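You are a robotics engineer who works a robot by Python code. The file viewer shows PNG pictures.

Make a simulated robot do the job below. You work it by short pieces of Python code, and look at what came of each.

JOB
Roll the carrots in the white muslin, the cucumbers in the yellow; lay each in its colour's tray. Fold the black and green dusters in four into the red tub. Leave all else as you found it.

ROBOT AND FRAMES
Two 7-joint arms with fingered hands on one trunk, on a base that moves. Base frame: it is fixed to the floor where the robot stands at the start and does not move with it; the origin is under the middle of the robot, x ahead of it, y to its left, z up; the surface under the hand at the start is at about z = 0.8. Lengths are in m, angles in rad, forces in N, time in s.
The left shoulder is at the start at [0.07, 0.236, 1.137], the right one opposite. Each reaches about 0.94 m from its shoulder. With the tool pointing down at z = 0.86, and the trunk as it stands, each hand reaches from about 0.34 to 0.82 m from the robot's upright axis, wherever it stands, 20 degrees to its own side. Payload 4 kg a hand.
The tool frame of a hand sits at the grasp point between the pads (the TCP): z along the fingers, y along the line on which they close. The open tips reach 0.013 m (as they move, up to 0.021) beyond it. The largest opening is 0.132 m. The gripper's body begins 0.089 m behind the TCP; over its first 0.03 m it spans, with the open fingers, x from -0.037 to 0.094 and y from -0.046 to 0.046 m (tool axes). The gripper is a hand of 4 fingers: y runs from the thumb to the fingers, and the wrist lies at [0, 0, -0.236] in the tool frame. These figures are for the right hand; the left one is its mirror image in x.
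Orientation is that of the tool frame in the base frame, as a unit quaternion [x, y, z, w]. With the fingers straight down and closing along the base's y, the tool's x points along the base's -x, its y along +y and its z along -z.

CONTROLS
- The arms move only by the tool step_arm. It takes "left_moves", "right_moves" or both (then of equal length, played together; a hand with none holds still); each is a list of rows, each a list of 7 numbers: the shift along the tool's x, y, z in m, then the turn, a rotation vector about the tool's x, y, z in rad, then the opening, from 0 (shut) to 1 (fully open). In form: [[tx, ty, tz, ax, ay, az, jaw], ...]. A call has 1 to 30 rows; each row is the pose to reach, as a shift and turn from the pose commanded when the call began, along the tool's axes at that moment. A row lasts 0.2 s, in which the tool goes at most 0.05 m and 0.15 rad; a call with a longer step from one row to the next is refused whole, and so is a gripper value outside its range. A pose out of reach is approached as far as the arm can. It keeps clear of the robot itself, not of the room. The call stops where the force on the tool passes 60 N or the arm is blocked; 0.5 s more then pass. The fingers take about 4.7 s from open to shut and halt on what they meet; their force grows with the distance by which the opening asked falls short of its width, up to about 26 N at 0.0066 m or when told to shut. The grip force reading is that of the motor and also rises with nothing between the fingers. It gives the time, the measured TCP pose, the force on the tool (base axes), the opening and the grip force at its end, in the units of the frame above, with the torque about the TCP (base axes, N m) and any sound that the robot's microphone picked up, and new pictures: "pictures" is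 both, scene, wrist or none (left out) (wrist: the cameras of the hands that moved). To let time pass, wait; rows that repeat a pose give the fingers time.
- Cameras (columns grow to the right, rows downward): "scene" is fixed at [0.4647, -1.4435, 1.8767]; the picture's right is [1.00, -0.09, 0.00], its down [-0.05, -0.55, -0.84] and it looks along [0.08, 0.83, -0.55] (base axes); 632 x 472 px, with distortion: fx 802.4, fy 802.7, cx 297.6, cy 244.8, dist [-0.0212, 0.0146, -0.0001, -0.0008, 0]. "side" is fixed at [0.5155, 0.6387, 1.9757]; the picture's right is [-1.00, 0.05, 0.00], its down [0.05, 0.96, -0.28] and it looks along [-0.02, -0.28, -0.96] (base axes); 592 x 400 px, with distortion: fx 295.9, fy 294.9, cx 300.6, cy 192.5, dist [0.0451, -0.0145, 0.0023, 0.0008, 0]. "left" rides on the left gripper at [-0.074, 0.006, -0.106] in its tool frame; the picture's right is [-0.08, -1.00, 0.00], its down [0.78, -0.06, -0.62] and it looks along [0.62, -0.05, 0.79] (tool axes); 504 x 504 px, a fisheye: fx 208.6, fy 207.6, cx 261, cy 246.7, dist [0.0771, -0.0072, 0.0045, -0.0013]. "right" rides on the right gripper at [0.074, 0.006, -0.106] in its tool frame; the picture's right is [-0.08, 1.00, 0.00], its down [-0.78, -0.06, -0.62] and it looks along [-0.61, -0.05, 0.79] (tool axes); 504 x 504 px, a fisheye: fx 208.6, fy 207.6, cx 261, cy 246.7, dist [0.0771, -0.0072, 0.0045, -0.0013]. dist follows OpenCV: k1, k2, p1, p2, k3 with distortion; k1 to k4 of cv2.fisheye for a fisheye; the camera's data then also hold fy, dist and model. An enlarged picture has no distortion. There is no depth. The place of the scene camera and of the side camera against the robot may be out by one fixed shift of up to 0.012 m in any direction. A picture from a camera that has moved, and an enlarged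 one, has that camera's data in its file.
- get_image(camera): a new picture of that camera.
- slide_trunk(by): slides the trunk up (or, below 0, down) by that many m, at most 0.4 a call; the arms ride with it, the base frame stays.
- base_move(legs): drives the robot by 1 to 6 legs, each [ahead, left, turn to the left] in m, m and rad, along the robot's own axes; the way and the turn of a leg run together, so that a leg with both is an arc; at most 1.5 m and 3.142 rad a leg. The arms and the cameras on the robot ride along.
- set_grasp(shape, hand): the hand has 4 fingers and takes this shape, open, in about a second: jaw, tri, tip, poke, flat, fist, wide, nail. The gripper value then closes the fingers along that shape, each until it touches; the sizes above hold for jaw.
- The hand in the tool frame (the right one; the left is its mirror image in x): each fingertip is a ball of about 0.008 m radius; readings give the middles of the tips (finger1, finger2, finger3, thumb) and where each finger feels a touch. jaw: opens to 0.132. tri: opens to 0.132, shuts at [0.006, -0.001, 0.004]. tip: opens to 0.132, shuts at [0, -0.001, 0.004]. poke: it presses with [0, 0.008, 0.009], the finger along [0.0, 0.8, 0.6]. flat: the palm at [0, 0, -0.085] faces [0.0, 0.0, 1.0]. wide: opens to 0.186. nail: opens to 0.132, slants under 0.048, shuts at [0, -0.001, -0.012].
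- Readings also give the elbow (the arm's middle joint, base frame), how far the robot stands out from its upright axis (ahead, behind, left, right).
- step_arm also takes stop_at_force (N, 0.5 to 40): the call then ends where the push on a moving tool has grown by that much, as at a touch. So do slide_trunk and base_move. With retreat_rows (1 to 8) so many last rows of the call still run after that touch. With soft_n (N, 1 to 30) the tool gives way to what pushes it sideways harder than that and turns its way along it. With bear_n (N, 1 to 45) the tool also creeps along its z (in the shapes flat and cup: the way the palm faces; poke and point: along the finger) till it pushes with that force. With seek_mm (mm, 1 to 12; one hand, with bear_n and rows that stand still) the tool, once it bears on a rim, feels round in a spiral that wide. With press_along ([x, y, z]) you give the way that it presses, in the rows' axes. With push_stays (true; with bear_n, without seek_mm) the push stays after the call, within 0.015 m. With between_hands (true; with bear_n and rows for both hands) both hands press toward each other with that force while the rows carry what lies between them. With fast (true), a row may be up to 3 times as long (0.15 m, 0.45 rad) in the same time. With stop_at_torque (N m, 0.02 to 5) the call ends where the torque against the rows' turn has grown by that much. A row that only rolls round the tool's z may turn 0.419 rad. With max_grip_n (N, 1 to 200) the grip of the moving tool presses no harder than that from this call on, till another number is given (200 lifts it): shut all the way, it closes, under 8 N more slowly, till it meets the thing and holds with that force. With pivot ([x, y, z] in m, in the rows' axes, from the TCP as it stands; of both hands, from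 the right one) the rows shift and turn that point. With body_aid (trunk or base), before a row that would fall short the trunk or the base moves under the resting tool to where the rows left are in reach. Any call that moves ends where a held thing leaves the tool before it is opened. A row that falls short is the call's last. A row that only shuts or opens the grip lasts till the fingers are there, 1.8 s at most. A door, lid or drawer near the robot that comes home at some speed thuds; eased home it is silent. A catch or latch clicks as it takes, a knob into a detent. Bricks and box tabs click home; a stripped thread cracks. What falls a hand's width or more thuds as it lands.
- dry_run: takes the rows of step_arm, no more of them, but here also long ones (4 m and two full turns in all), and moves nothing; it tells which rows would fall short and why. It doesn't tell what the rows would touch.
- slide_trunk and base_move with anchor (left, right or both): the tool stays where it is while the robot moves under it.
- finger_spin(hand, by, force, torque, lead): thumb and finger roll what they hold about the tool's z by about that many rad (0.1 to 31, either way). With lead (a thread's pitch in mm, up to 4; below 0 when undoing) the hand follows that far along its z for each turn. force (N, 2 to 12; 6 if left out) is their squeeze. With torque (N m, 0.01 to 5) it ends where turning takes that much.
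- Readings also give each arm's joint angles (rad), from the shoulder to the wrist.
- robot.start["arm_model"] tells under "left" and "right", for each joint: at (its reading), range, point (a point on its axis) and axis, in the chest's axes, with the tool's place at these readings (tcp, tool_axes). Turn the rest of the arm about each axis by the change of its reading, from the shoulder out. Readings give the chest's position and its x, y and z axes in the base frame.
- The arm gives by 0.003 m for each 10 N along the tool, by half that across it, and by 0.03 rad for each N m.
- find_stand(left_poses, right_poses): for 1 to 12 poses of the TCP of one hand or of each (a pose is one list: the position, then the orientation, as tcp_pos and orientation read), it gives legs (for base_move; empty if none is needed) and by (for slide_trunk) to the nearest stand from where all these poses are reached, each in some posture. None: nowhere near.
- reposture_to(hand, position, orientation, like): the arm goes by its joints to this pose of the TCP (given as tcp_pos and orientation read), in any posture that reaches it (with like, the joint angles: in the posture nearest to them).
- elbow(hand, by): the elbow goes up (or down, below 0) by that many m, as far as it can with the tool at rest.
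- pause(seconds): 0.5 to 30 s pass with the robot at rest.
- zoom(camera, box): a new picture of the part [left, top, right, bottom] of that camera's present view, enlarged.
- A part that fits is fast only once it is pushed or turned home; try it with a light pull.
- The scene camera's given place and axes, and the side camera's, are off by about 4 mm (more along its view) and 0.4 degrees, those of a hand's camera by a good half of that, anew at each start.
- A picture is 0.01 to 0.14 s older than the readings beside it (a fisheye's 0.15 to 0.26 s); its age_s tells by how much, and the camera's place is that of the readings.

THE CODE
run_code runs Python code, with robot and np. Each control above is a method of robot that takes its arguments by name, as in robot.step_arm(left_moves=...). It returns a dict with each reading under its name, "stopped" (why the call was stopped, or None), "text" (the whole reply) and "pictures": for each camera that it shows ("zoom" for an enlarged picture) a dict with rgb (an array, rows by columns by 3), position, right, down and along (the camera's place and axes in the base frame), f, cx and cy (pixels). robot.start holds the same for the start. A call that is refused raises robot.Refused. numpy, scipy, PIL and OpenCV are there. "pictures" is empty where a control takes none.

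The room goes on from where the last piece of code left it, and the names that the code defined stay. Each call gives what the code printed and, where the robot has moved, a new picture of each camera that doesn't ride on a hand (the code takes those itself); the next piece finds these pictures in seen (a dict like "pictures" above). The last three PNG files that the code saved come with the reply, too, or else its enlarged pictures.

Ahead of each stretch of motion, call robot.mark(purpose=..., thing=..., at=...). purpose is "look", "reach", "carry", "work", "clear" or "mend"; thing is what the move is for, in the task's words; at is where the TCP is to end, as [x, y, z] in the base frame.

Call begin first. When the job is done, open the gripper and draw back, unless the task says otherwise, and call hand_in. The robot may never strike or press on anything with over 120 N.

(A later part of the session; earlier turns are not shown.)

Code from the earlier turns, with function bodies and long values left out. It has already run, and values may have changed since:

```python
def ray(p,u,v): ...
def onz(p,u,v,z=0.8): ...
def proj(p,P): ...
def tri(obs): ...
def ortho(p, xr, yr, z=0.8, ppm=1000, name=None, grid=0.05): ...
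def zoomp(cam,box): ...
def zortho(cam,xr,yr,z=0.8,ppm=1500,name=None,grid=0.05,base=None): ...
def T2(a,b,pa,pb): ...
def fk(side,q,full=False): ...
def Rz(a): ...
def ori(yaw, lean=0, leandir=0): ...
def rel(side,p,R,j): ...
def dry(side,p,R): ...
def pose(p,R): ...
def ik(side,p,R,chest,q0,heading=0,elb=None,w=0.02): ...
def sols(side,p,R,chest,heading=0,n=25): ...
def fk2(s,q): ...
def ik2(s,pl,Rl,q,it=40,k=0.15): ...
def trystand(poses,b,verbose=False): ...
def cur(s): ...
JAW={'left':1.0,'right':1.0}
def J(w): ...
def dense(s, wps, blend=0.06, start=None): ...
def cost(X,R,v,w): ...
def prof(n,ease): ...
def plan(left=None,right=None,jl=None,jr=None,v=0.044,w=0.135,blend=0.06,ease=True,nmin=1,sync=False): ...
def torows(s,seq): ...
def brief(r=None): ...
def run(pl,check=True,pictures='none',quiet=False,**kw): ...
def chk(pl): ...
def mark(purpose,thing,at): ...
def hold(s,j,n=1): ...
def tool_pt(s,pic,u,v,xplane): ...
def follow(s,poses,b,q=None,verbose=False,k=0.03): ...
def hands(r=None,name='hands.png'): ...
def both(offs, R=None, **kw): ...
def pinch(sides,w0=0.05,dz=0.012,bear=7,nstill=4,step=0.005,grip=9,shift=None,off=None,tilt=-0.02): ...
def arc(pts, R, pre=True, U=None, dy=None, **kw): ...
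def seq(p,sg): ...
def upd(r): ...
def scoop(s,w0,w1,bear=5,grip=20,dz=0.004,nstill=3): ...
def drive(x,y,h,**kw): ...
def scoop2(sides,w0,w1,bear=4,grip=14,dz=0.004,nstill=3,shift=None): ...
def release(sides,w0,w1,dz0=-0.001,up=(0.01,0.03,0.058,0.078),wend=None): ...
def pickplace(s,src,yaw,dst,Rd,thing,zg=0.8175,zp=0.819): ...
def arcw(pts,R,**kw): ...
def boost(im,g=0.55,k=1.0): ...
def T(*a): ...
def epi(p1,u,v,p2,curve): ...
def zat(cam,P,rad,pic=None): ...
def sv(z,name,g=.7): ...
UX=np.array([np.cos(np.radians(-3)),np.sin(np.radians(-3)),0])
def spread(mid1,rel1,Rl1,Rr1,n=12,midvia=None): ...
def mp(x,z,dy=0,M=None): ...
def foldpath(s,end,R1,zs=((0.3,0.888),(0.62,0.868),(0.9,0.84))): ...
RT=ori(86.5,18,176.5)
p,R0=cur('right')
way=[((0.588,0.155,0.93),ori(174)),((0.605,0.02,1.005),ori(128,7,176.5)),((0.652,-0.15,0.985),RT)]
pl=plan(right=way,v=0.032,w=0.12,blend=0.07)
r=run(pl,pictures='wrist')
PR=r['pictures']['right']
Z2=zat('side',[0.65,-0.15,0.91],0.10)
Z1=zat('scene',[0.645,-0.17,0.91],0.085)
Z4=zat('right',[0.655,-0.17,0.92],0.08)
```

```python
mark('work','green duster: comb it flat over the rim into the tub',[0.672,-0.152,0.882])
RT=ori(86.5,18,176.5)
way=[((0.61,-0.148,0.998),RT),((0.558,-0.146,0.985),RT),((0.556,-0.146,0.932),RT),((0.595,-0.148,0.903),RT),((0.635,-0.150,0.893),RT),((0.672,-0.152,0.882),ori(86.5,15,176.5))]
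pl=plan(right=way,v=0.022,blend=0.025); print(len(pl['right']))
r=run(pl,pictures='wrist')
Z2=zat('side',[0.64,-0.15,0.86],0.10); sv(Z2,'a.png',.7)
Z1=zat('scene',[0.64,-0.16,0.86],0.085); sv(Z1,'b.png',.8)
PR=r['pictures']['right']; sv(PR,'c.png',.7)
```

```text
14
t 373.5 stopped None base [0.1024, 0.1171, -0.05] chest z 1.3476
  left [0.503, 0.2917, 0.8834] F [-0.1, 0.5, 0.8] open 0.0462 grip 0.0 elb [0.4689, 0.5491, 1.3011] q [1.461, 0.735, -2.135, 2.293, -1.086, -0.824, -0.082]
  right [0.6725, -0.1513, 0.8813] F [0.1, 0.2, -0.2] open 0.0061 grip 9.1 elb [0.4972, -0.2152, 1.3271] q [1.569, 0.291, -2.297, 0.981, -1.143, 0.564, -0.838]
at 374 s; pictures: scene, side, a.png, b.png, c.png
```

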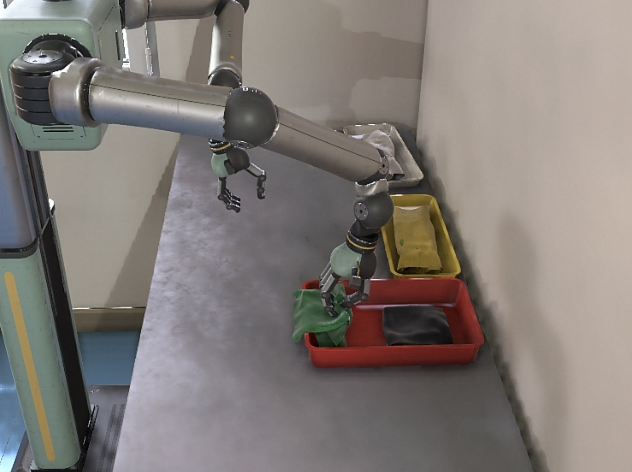

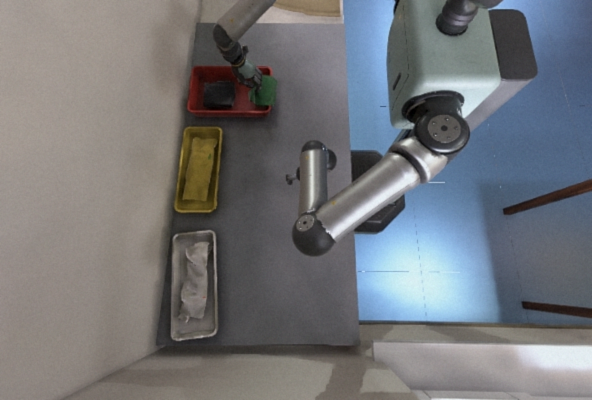

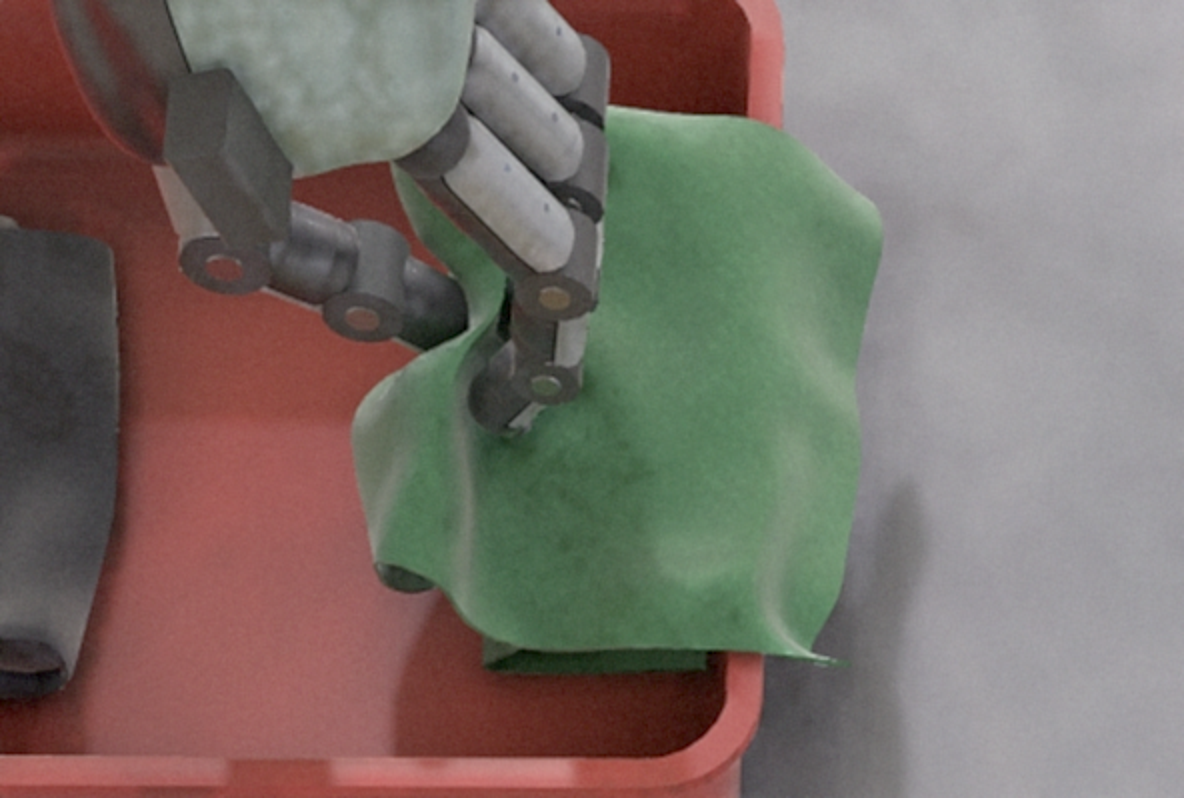

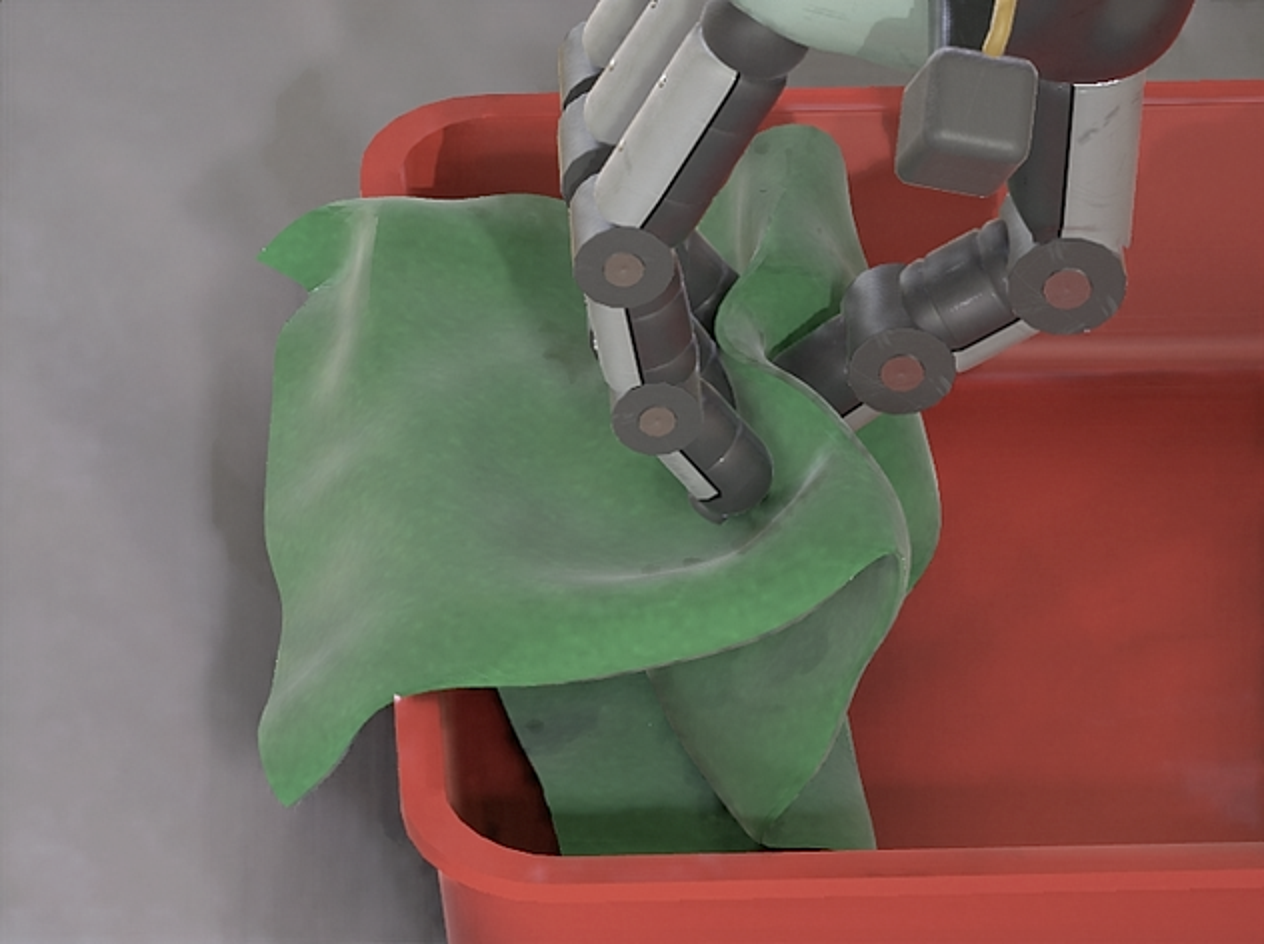

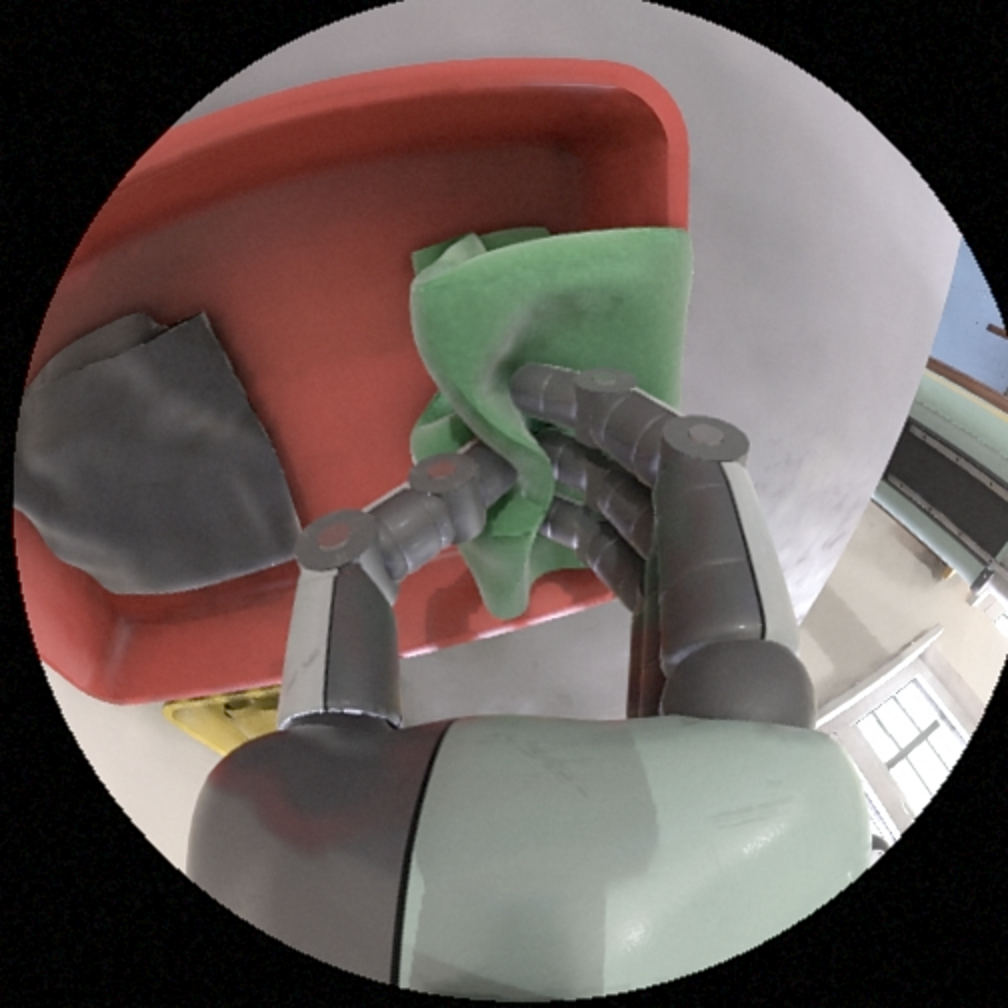

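```python
mark('carry','green duster',[0.744,-0.156,0.829])
way=[((0.695,-0.153,0.853),ori(86.5,11,176.5)),((0.72,-0.1545,0.835),ori(86.5,7,176.5)),((0.744,-0.156,0.829),ori(86.5,3,176.5))]
pl=plan(right=way,v=0.013,blend=0.02); print(len(pl['right']))
r=run(pl,pictures='wrist')
Z2=zat('side',[0.69,-0.155,0.83],0.11); sv(Z2,'a.png',.7)
Z1=zat('scene',[0.69,-0.16,0.83],0.085); sv(Z1,'b.png',.8)
PR=r['pictures']['right']; sv(PR,'c.png',.7)
```

```text
9
t 376.9 stopped None base [0.1024, 0.1171, -0.05] chest z 1.3469
  left [0.503, 0.2918, 0.8834] F [-0.3, 0.5, 0.7] open 0.0462 grip 0.1 elb [0.4689, 0.5491, 1.3011] q [1.463, 0.735, -2.135, 2.295, -1.087, -0.822, -0.079]
  right [0.7433, -0.1555, 0.8292] F [-0.4, -0.1, 0.5] open 0.0061 grip 8.9 elb [0.4959, -0.188, 1.276] q [1.421, 0.218, -2.243, 0.71, -1.002, 0.428, -0.906]
at 377 s; pictures: scene, side, a.png, b.png, c.png
```

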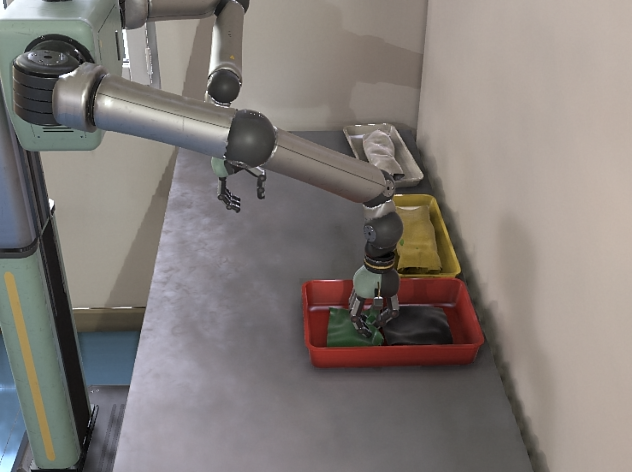

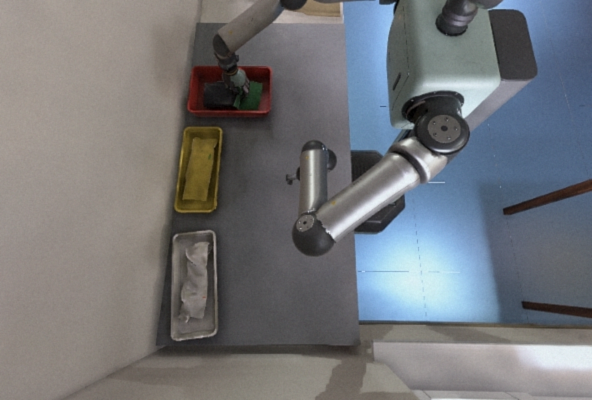

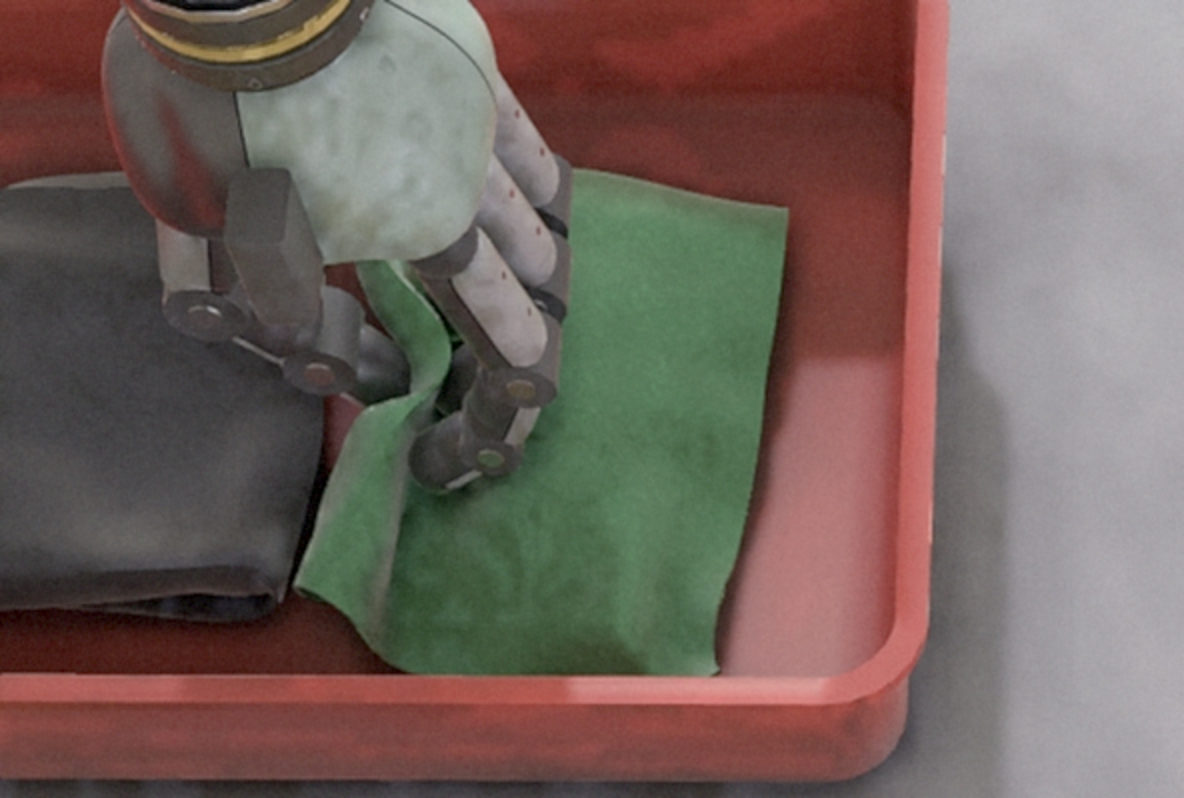

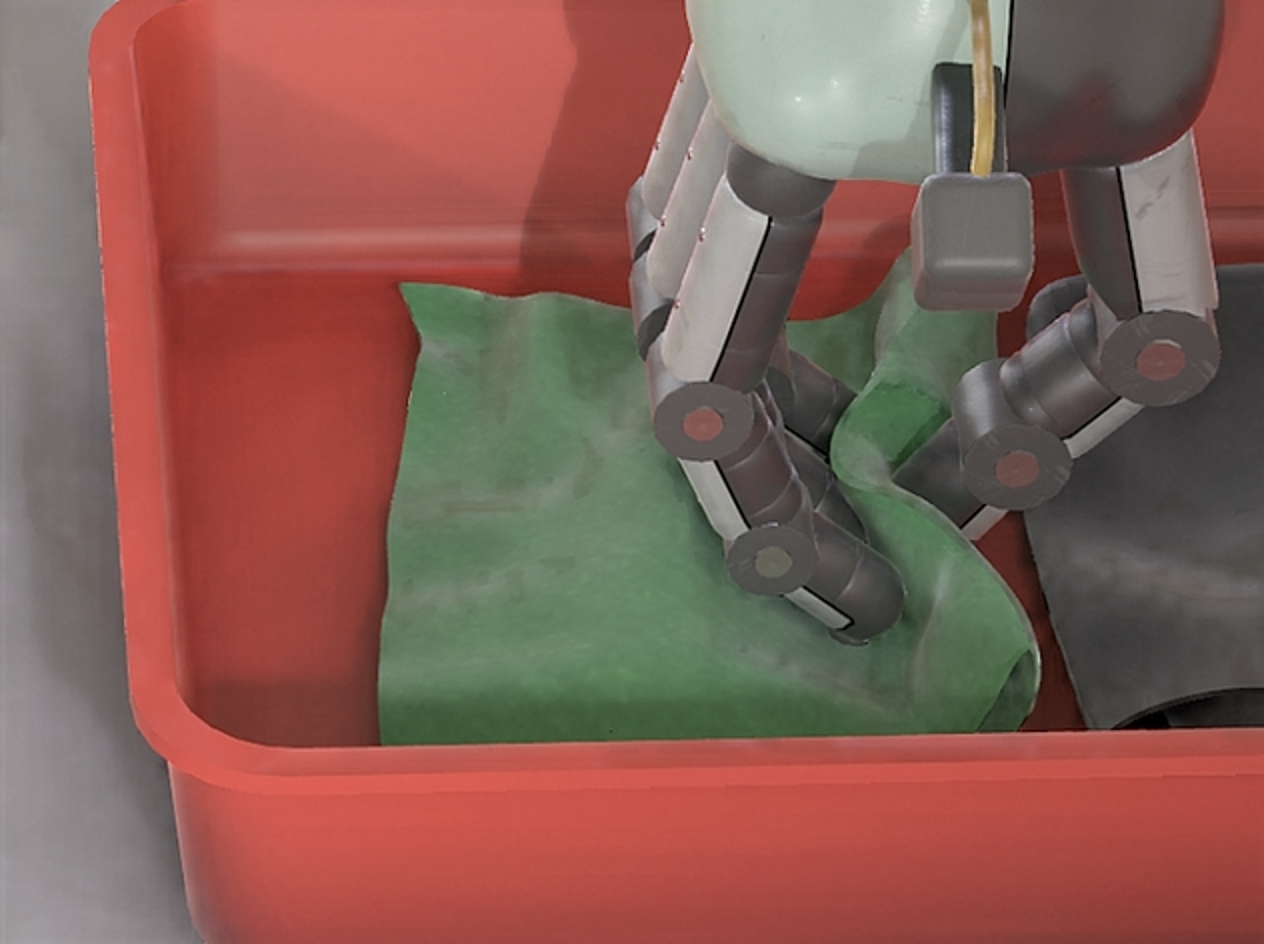

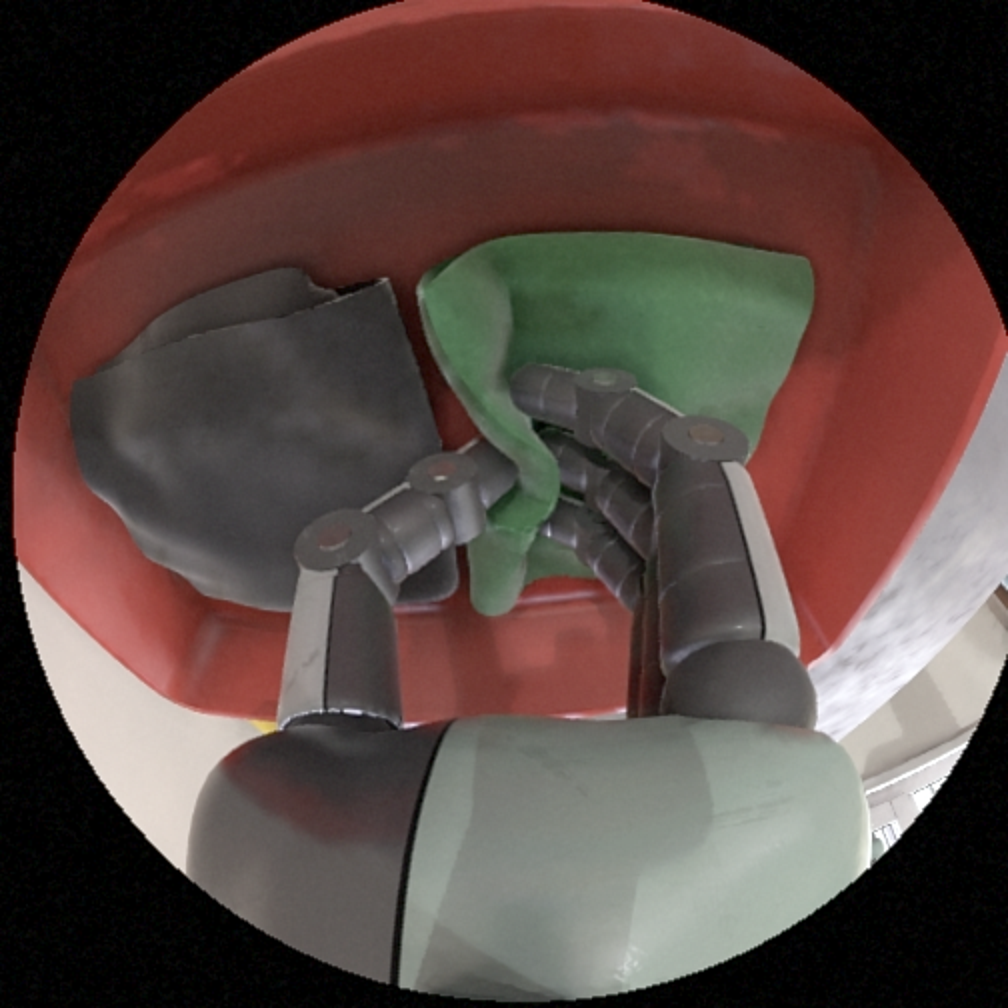

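```python
mark('clear','green duster',[0.735,-0.156,0.925])
p,R=cur('right'); rows=[]
for w,dx,dz in[(0.009,0.0,0.0),(0.0145,0.001,0.001),(0.02,0.002,0.002),(0.0255,0.004,0.005),(0.031,0.006,0.011),(0.0365,0.008,0.022),(0.042,0.007,0.042),(0.0475,0.002,0.07),(0.053,-0.008,0.096)]:
    rows.append((p+UX*dx+[0,0,dz],R,J(w)))
r=run({'right':rows},pictures='wrist')
PR=r['pictures']['right']; sv(PR,'a.png',.7)
Z1=zat('scene',[0.76,-0.165,0.83],0.13); sv(Z1,'c.png',.8)
Z2=zat('side',[0.76,-0.165,0.83],0.14); sv(Z2,'b.png',.7)
```

```text
t 379.5 stopped None base [0.1024, 0.1171, -0.05] chest z 1.3469
  left [0.5034, 0.2917, 0.8832] F [-0.2, 0.4, 1.0] open 0.0462 grip 0.0 elb [0.4689, 0.55, 1.301] q [1.463, 0.735, -2.135, 2.293, -1.087, -0.822, -0.08]
  right [0.7353, -0.1553, 0.9258] F [-0.2, -0.1, 0.0] open 0.0505 grip 0.0 elb [0.4909, -0.236, 1.3489] q [1.627, 0.365, -2.149, 1.028, -1.143, 0.353, -0.846]
at 380 s; pictures: scene, side, a.png, c.png, b.png
```

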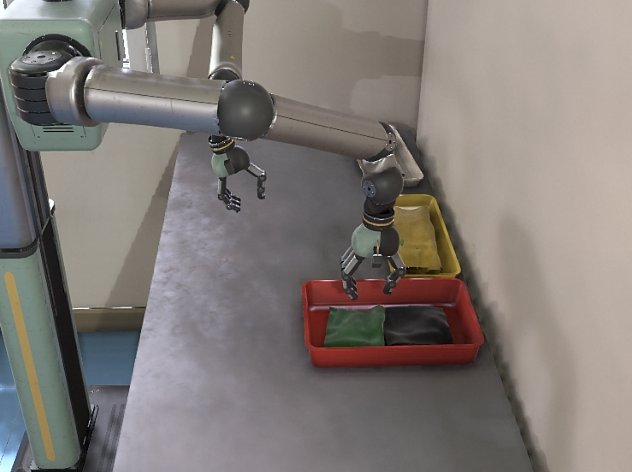

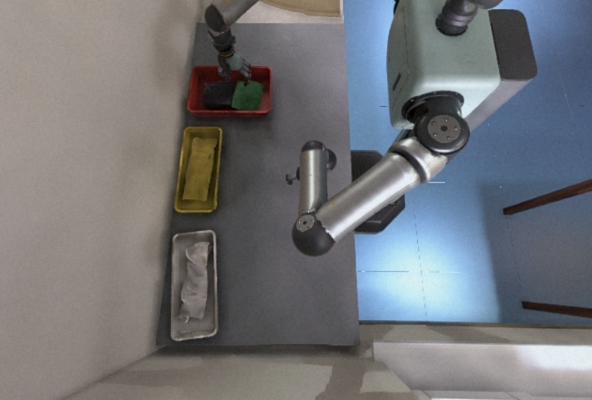

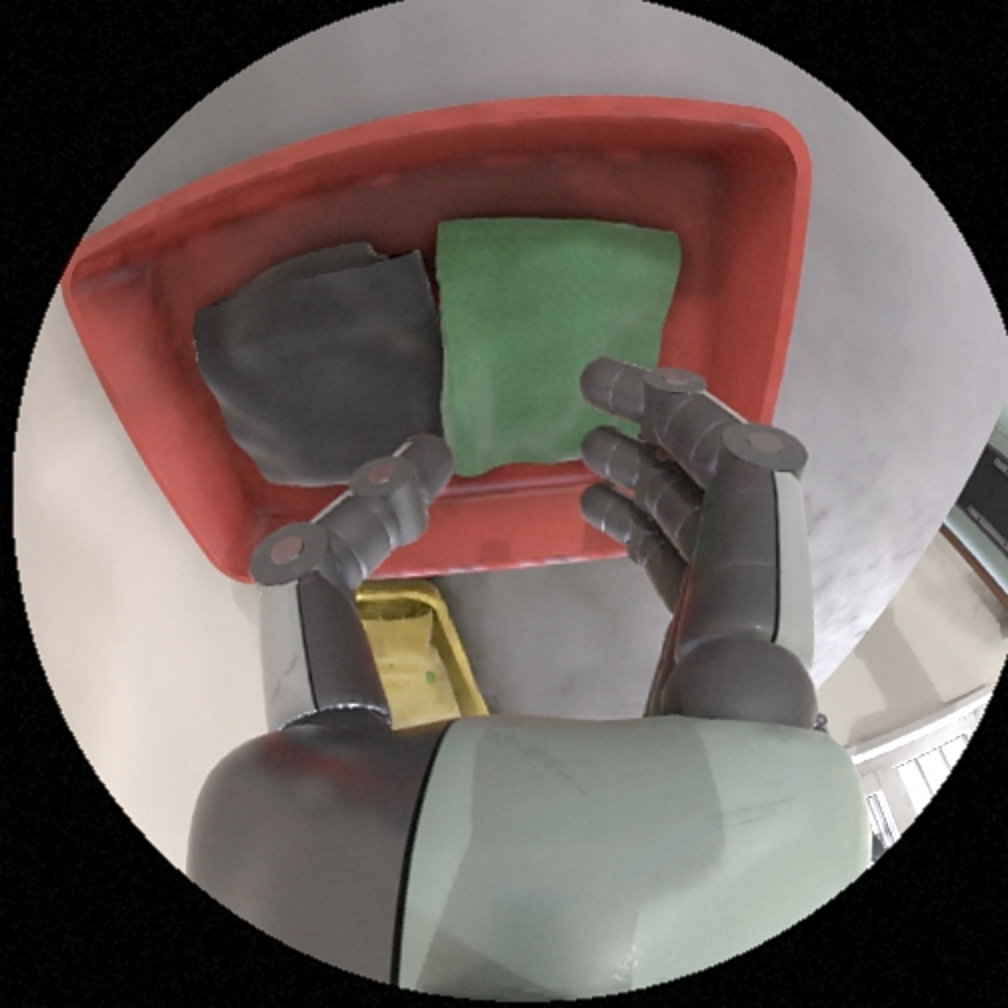

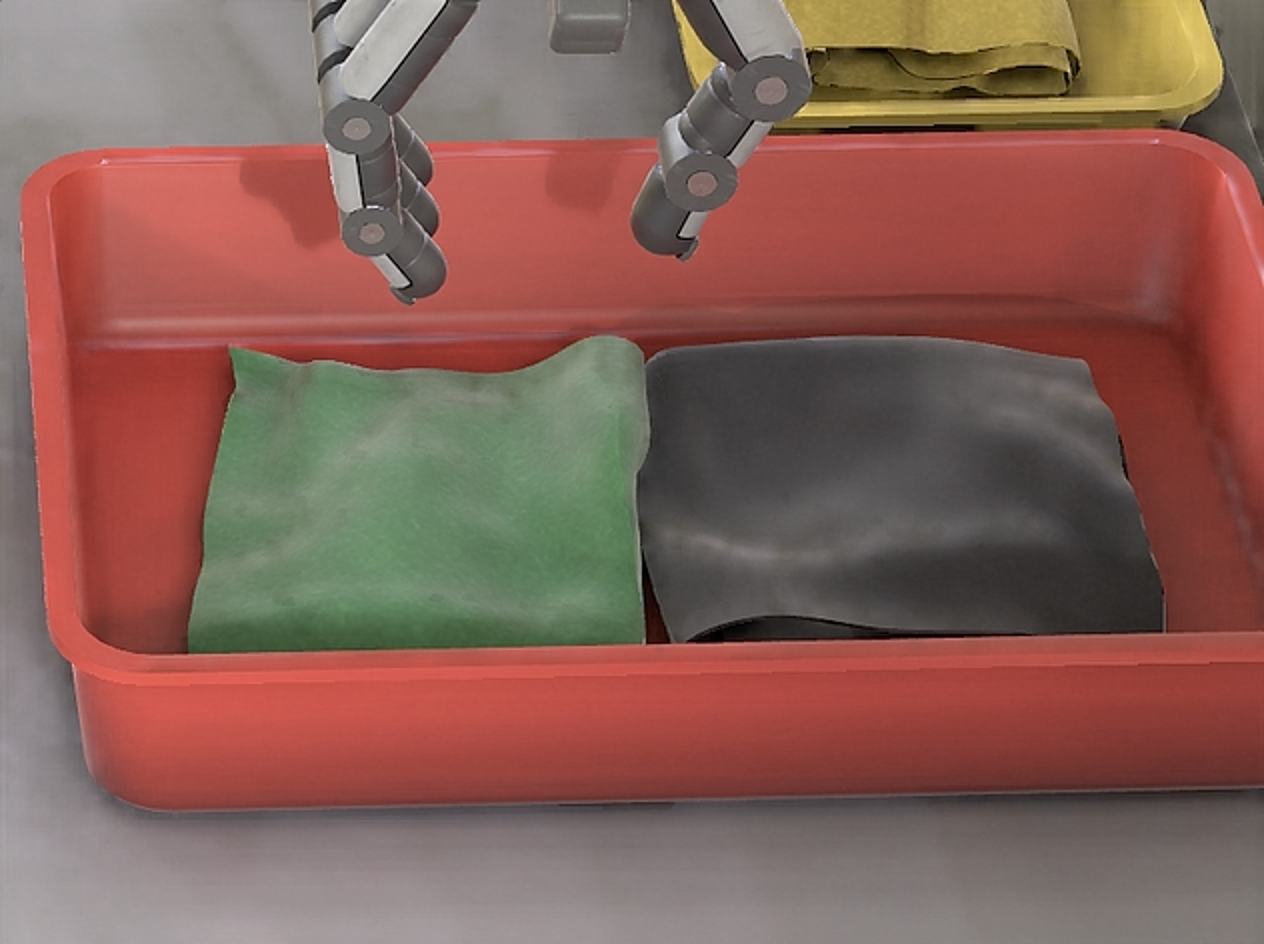

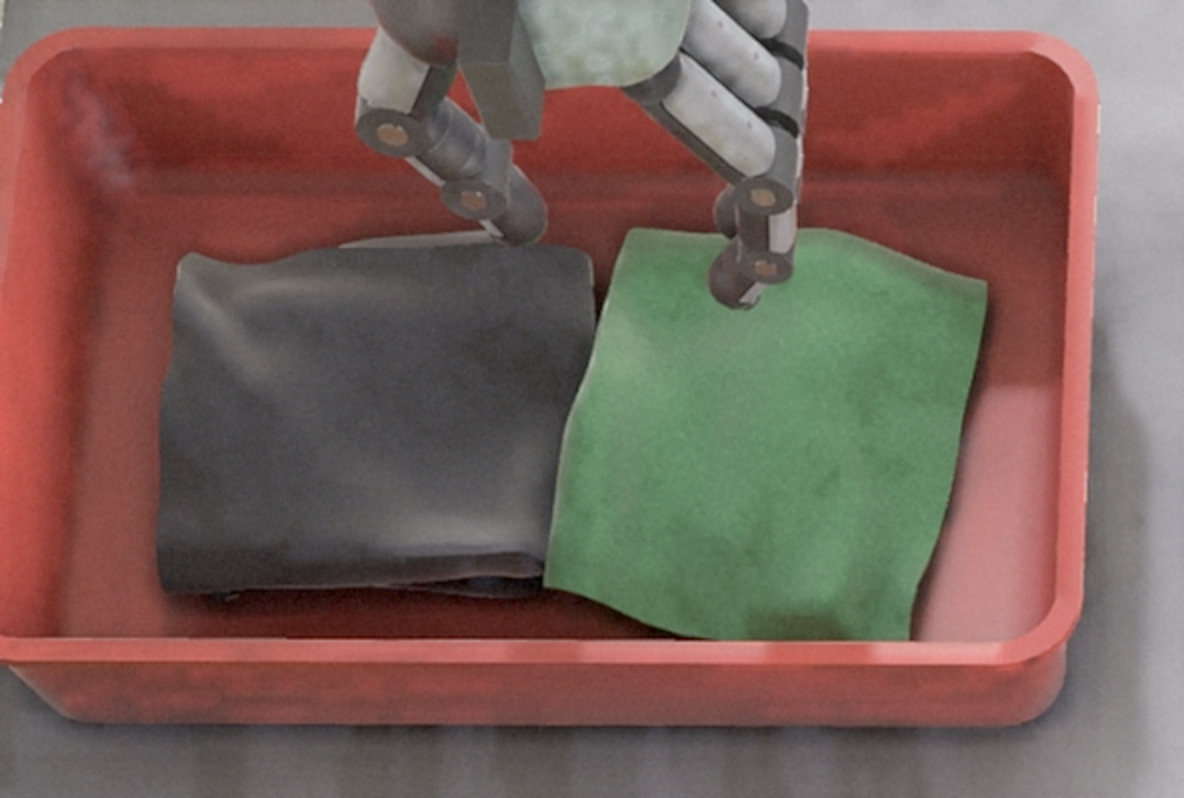

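```python
Z4=zat('right',[0.705,-0.18,0.81],0.085); sv(Z4,'a.png',.7)
ortho(PR,(0.58,0.96),(-0.29,-0.03),0.812,2600,'b.png')
Z1=zat('scene',[0.70,-0.15,0.815],0.06); sv(Z1,'c.png',.7)
```

```text
at 380 s; pictures: a.png, b.png, c.png
```

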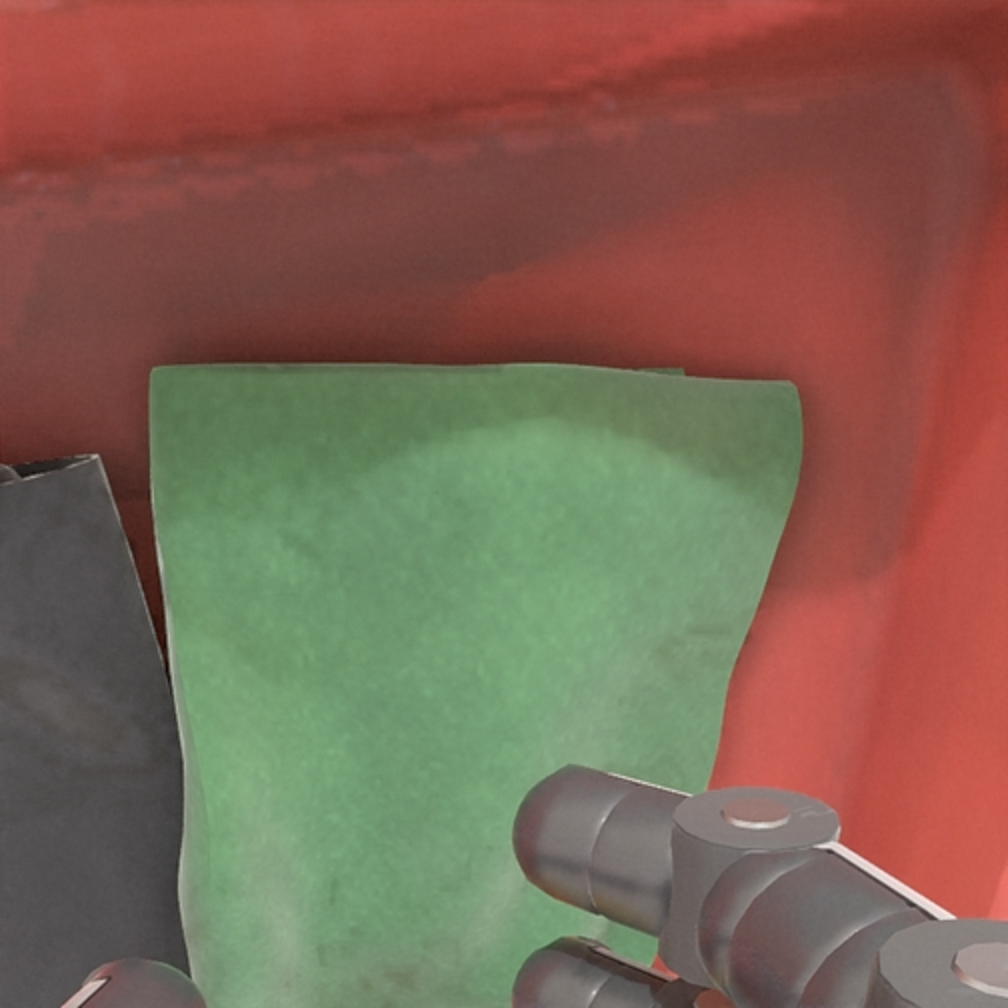

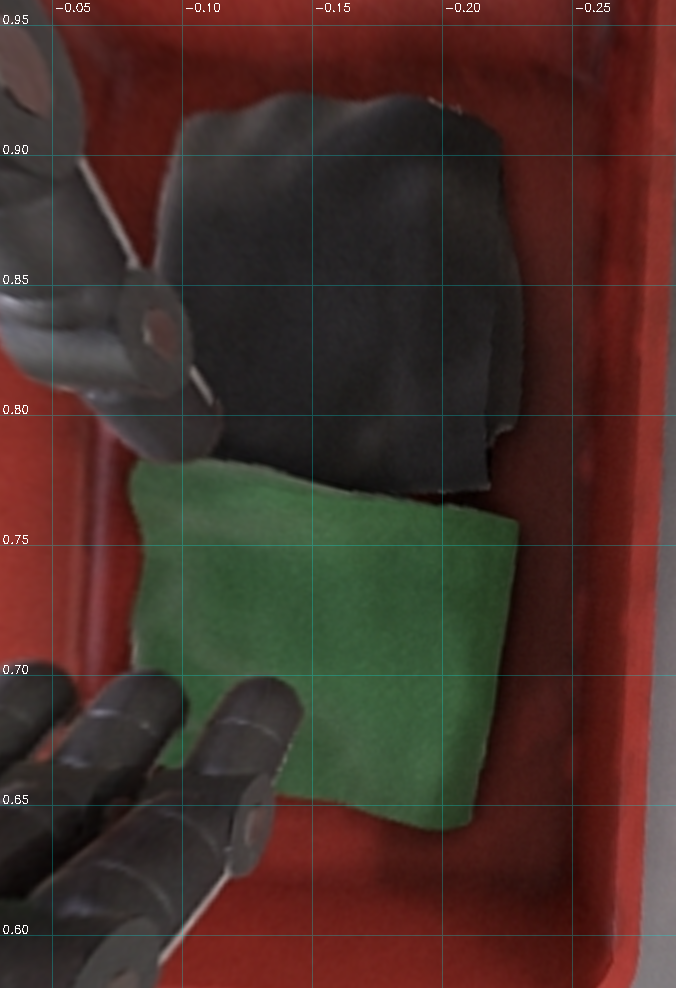

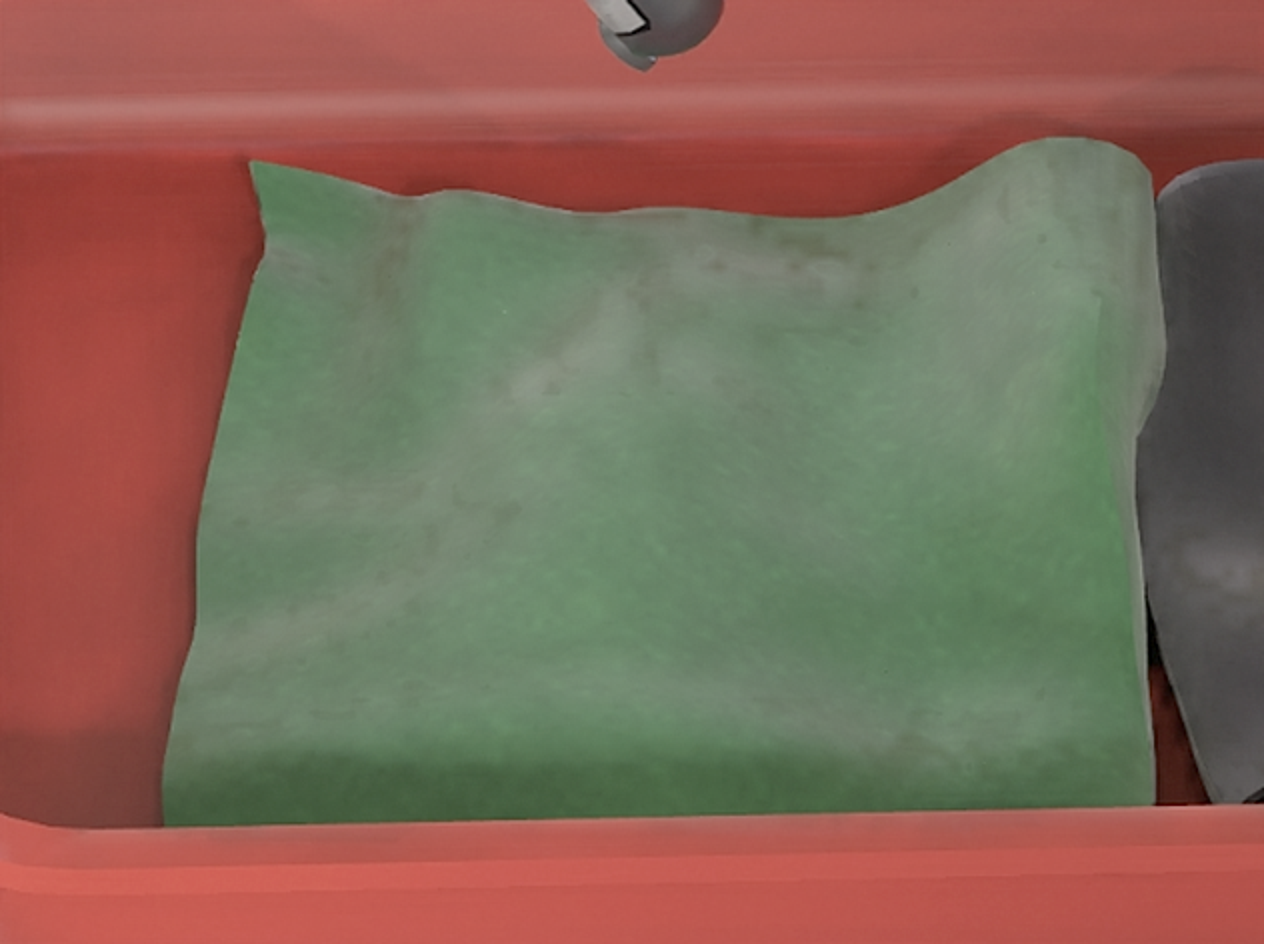

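```python
mark('clear','hands clear of the table',[0.56,-0.30,0.975])
jl0,jr0=JAW['left'],JAW['right']
pl=plan(right=[((0.66,-0.22,0.96),ori(86.5)),((0.56,-0.30,0.975),ori(80))],left=[((0.49,0.33,0.975),ori(87,8,-1))],jl=lambda f:jl0+(J(0.10)-jl0)*f,jr=lambda f:jr0+(J(0.10)-jr0)*f,nmin=10,blend=0.08)
r=run(pl,pictures='wrist')
Z4=zat('right',[0.705,-0.165,0.81],0.10); sv(Z4,'a.png',.7)
Z5=zat('right',[0.84,-0.175,0.81],0.09); sv(Z5,'b.png',.55)
Z2=zat('side',[0.76,-0.165,0.83],0.14); sv(Z2,'c.png',.7)
```

```text
t 382.7 stopped None base [0.1024, 0.1171, -0.05] chest z 1.3473
  left [0.4893, 0.3294, 0.9759] F [-0.2, 0.7, 0.3] open 0.0991 grip 0.1 elb [0.4302, 0.599, 1.3739] q [1.747, 0.925, -2.037, 2.428, -1.262, -0.319, -0.12]
  right [0.5605, -0.3012, 0.9738] F [-0.3, -0.1, -0.1] open 0.0988 grip 0.1 elb [0.3211, -0.4282, 1.384] q [1.873, 1.11, -2.166, 1.833, -1.218, 0.051, -0.763]
at 383 s; pictures: scene, side, a.png, b.png, c.png
```

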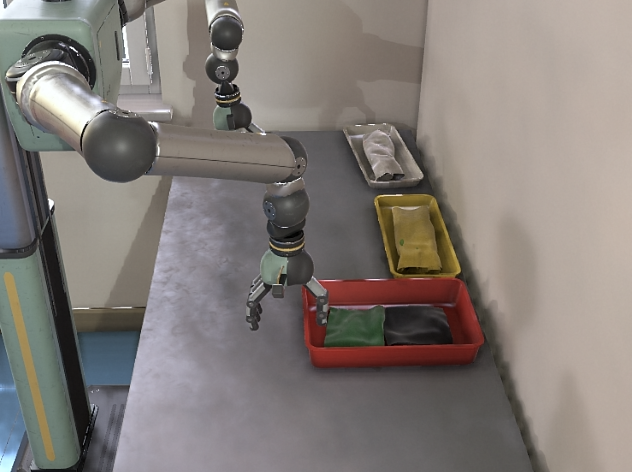

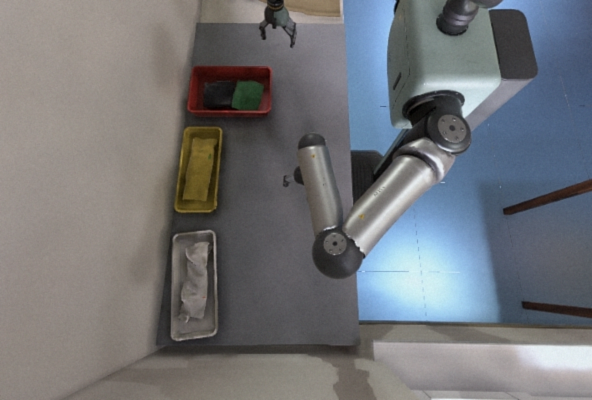

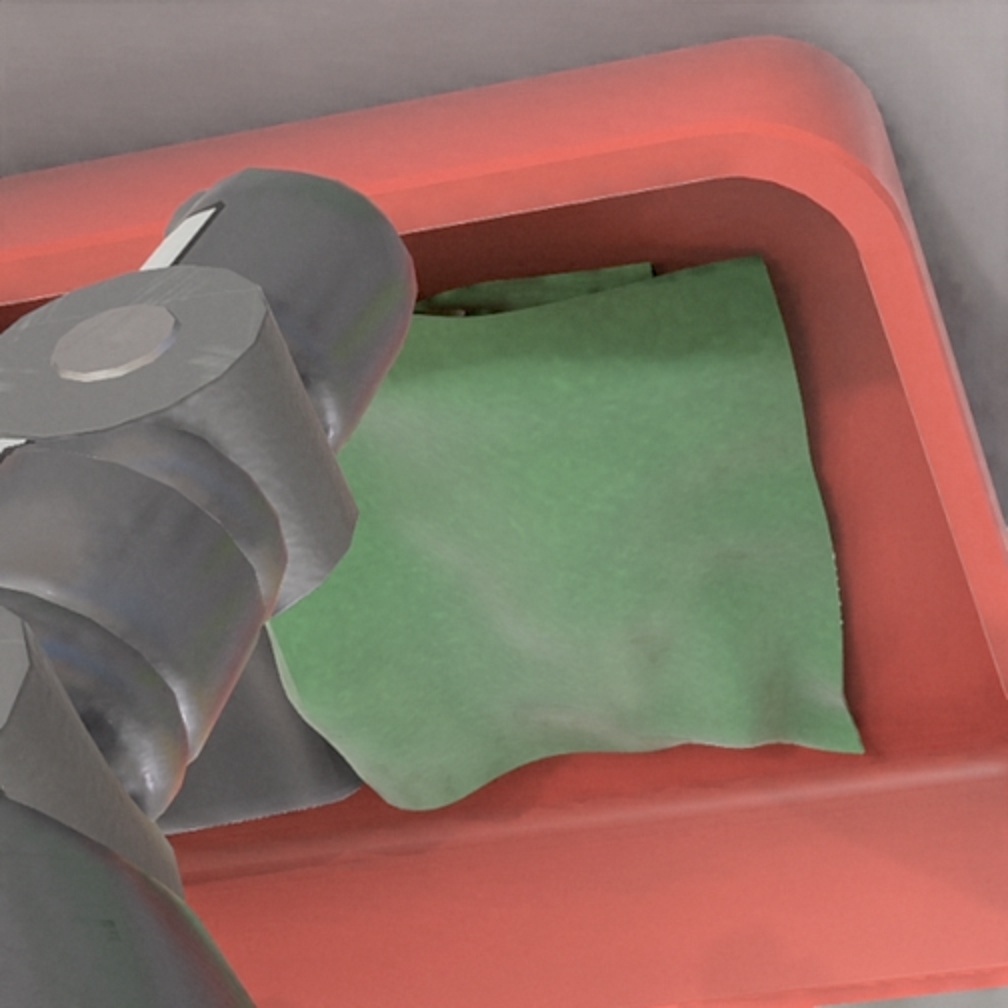

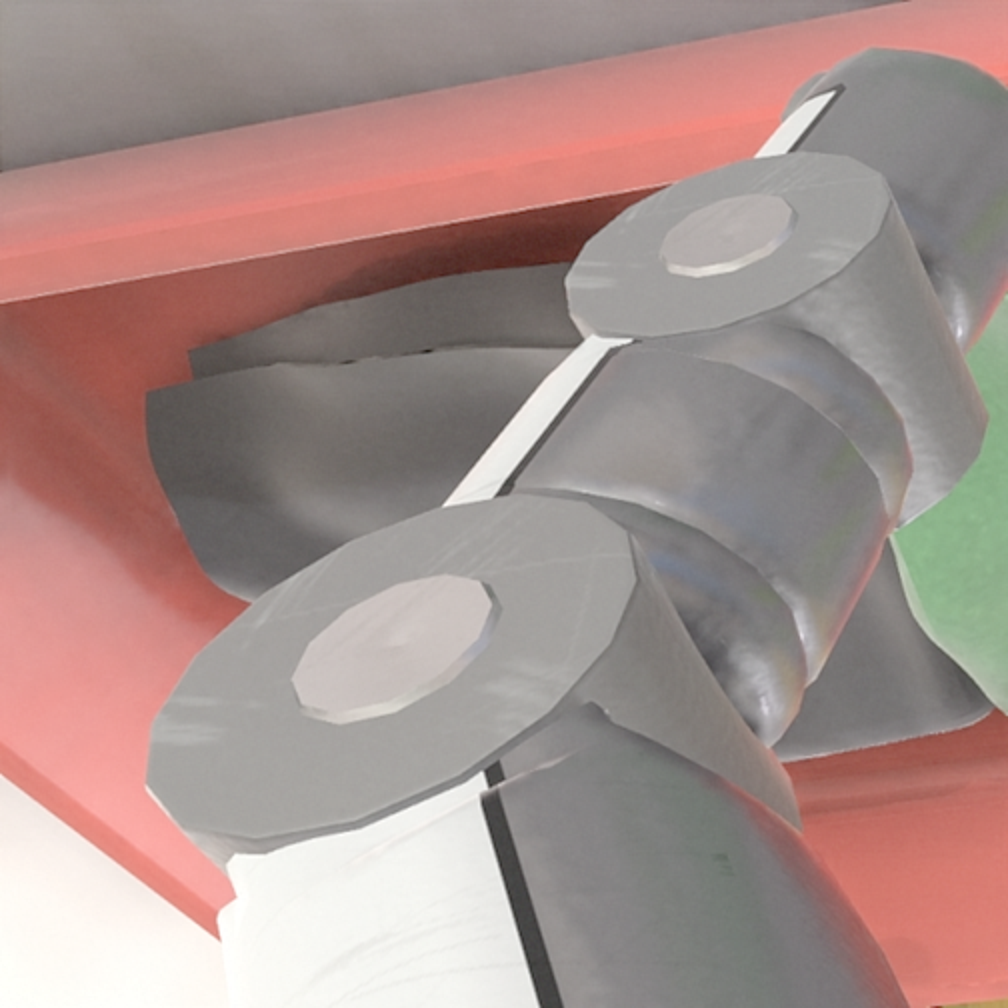

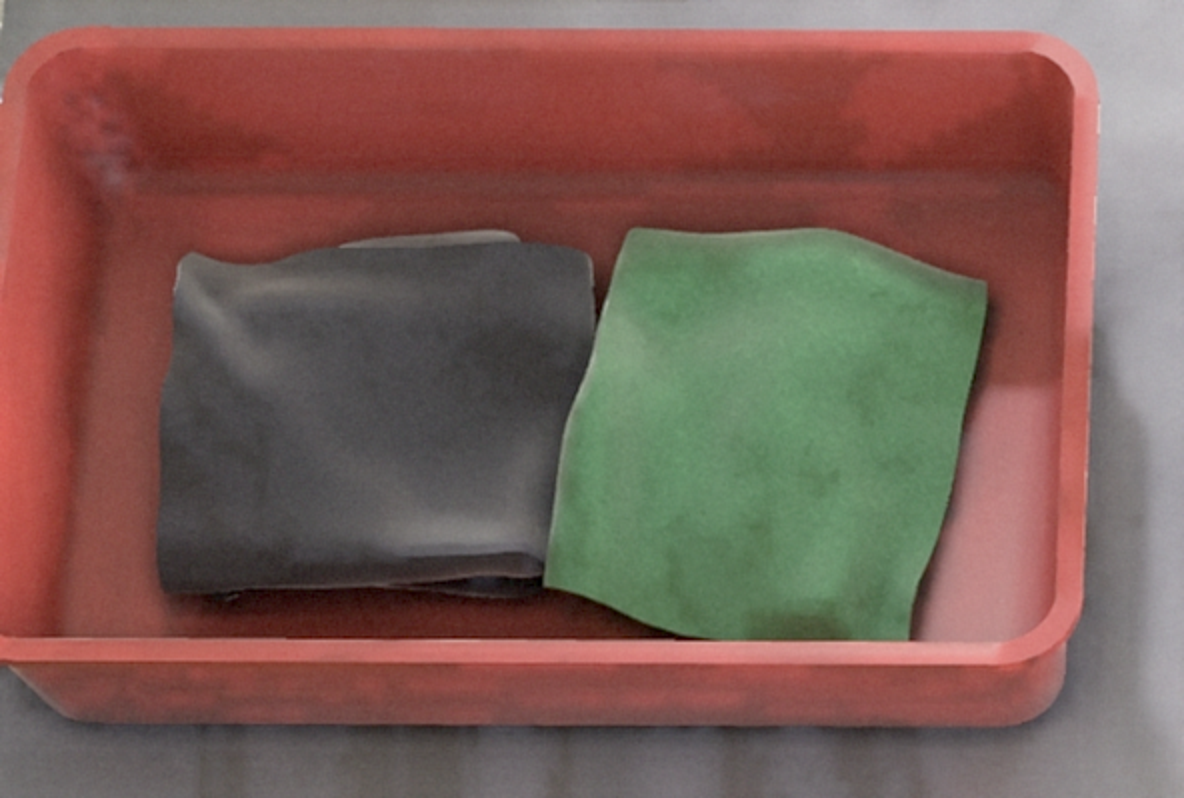

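```python
print('top corner',onz(Z4,765/2,257/2,0.812),onz(Z4,765/2,257/2,0.818),'lower corner',onz(Z4,650/2,263/2,0.806),'pleat',onz(Z4,430/2,298/2,0.808),onz(Z4,465/2,312/2,0.806))
print('open top corner',onz(Z4,863/2,752/2,0.815))
print('black top',onz(Z5,147/2,392/2,0.813),'black lower',onz(Z5,190/2,350/2,0.806))
Z6=zat('right',[0.70,-0.22,0.81],0.045); sv(Z6,'a.png',.55)
Z7=zat('side',[0.72,-0.10,0.815],0.06); sv(Z7,'b.png',.6)
```

```text
top corner [ 0.639 -0.213  0.812] [ 0.636 -0.216  0.818] lower corner [ 0.663 -0.213  0.806] pleat [ 0.708 -0.217  0.808] [ 0.704 -0.211  0.806]
open top corner [ 0.665 -0.073  0.815]
black top [ 0.904 -0.22   0.813] black lower [ 0.897 -0.223  0.806]
at 383 s; pictures: a.png, b.png
```

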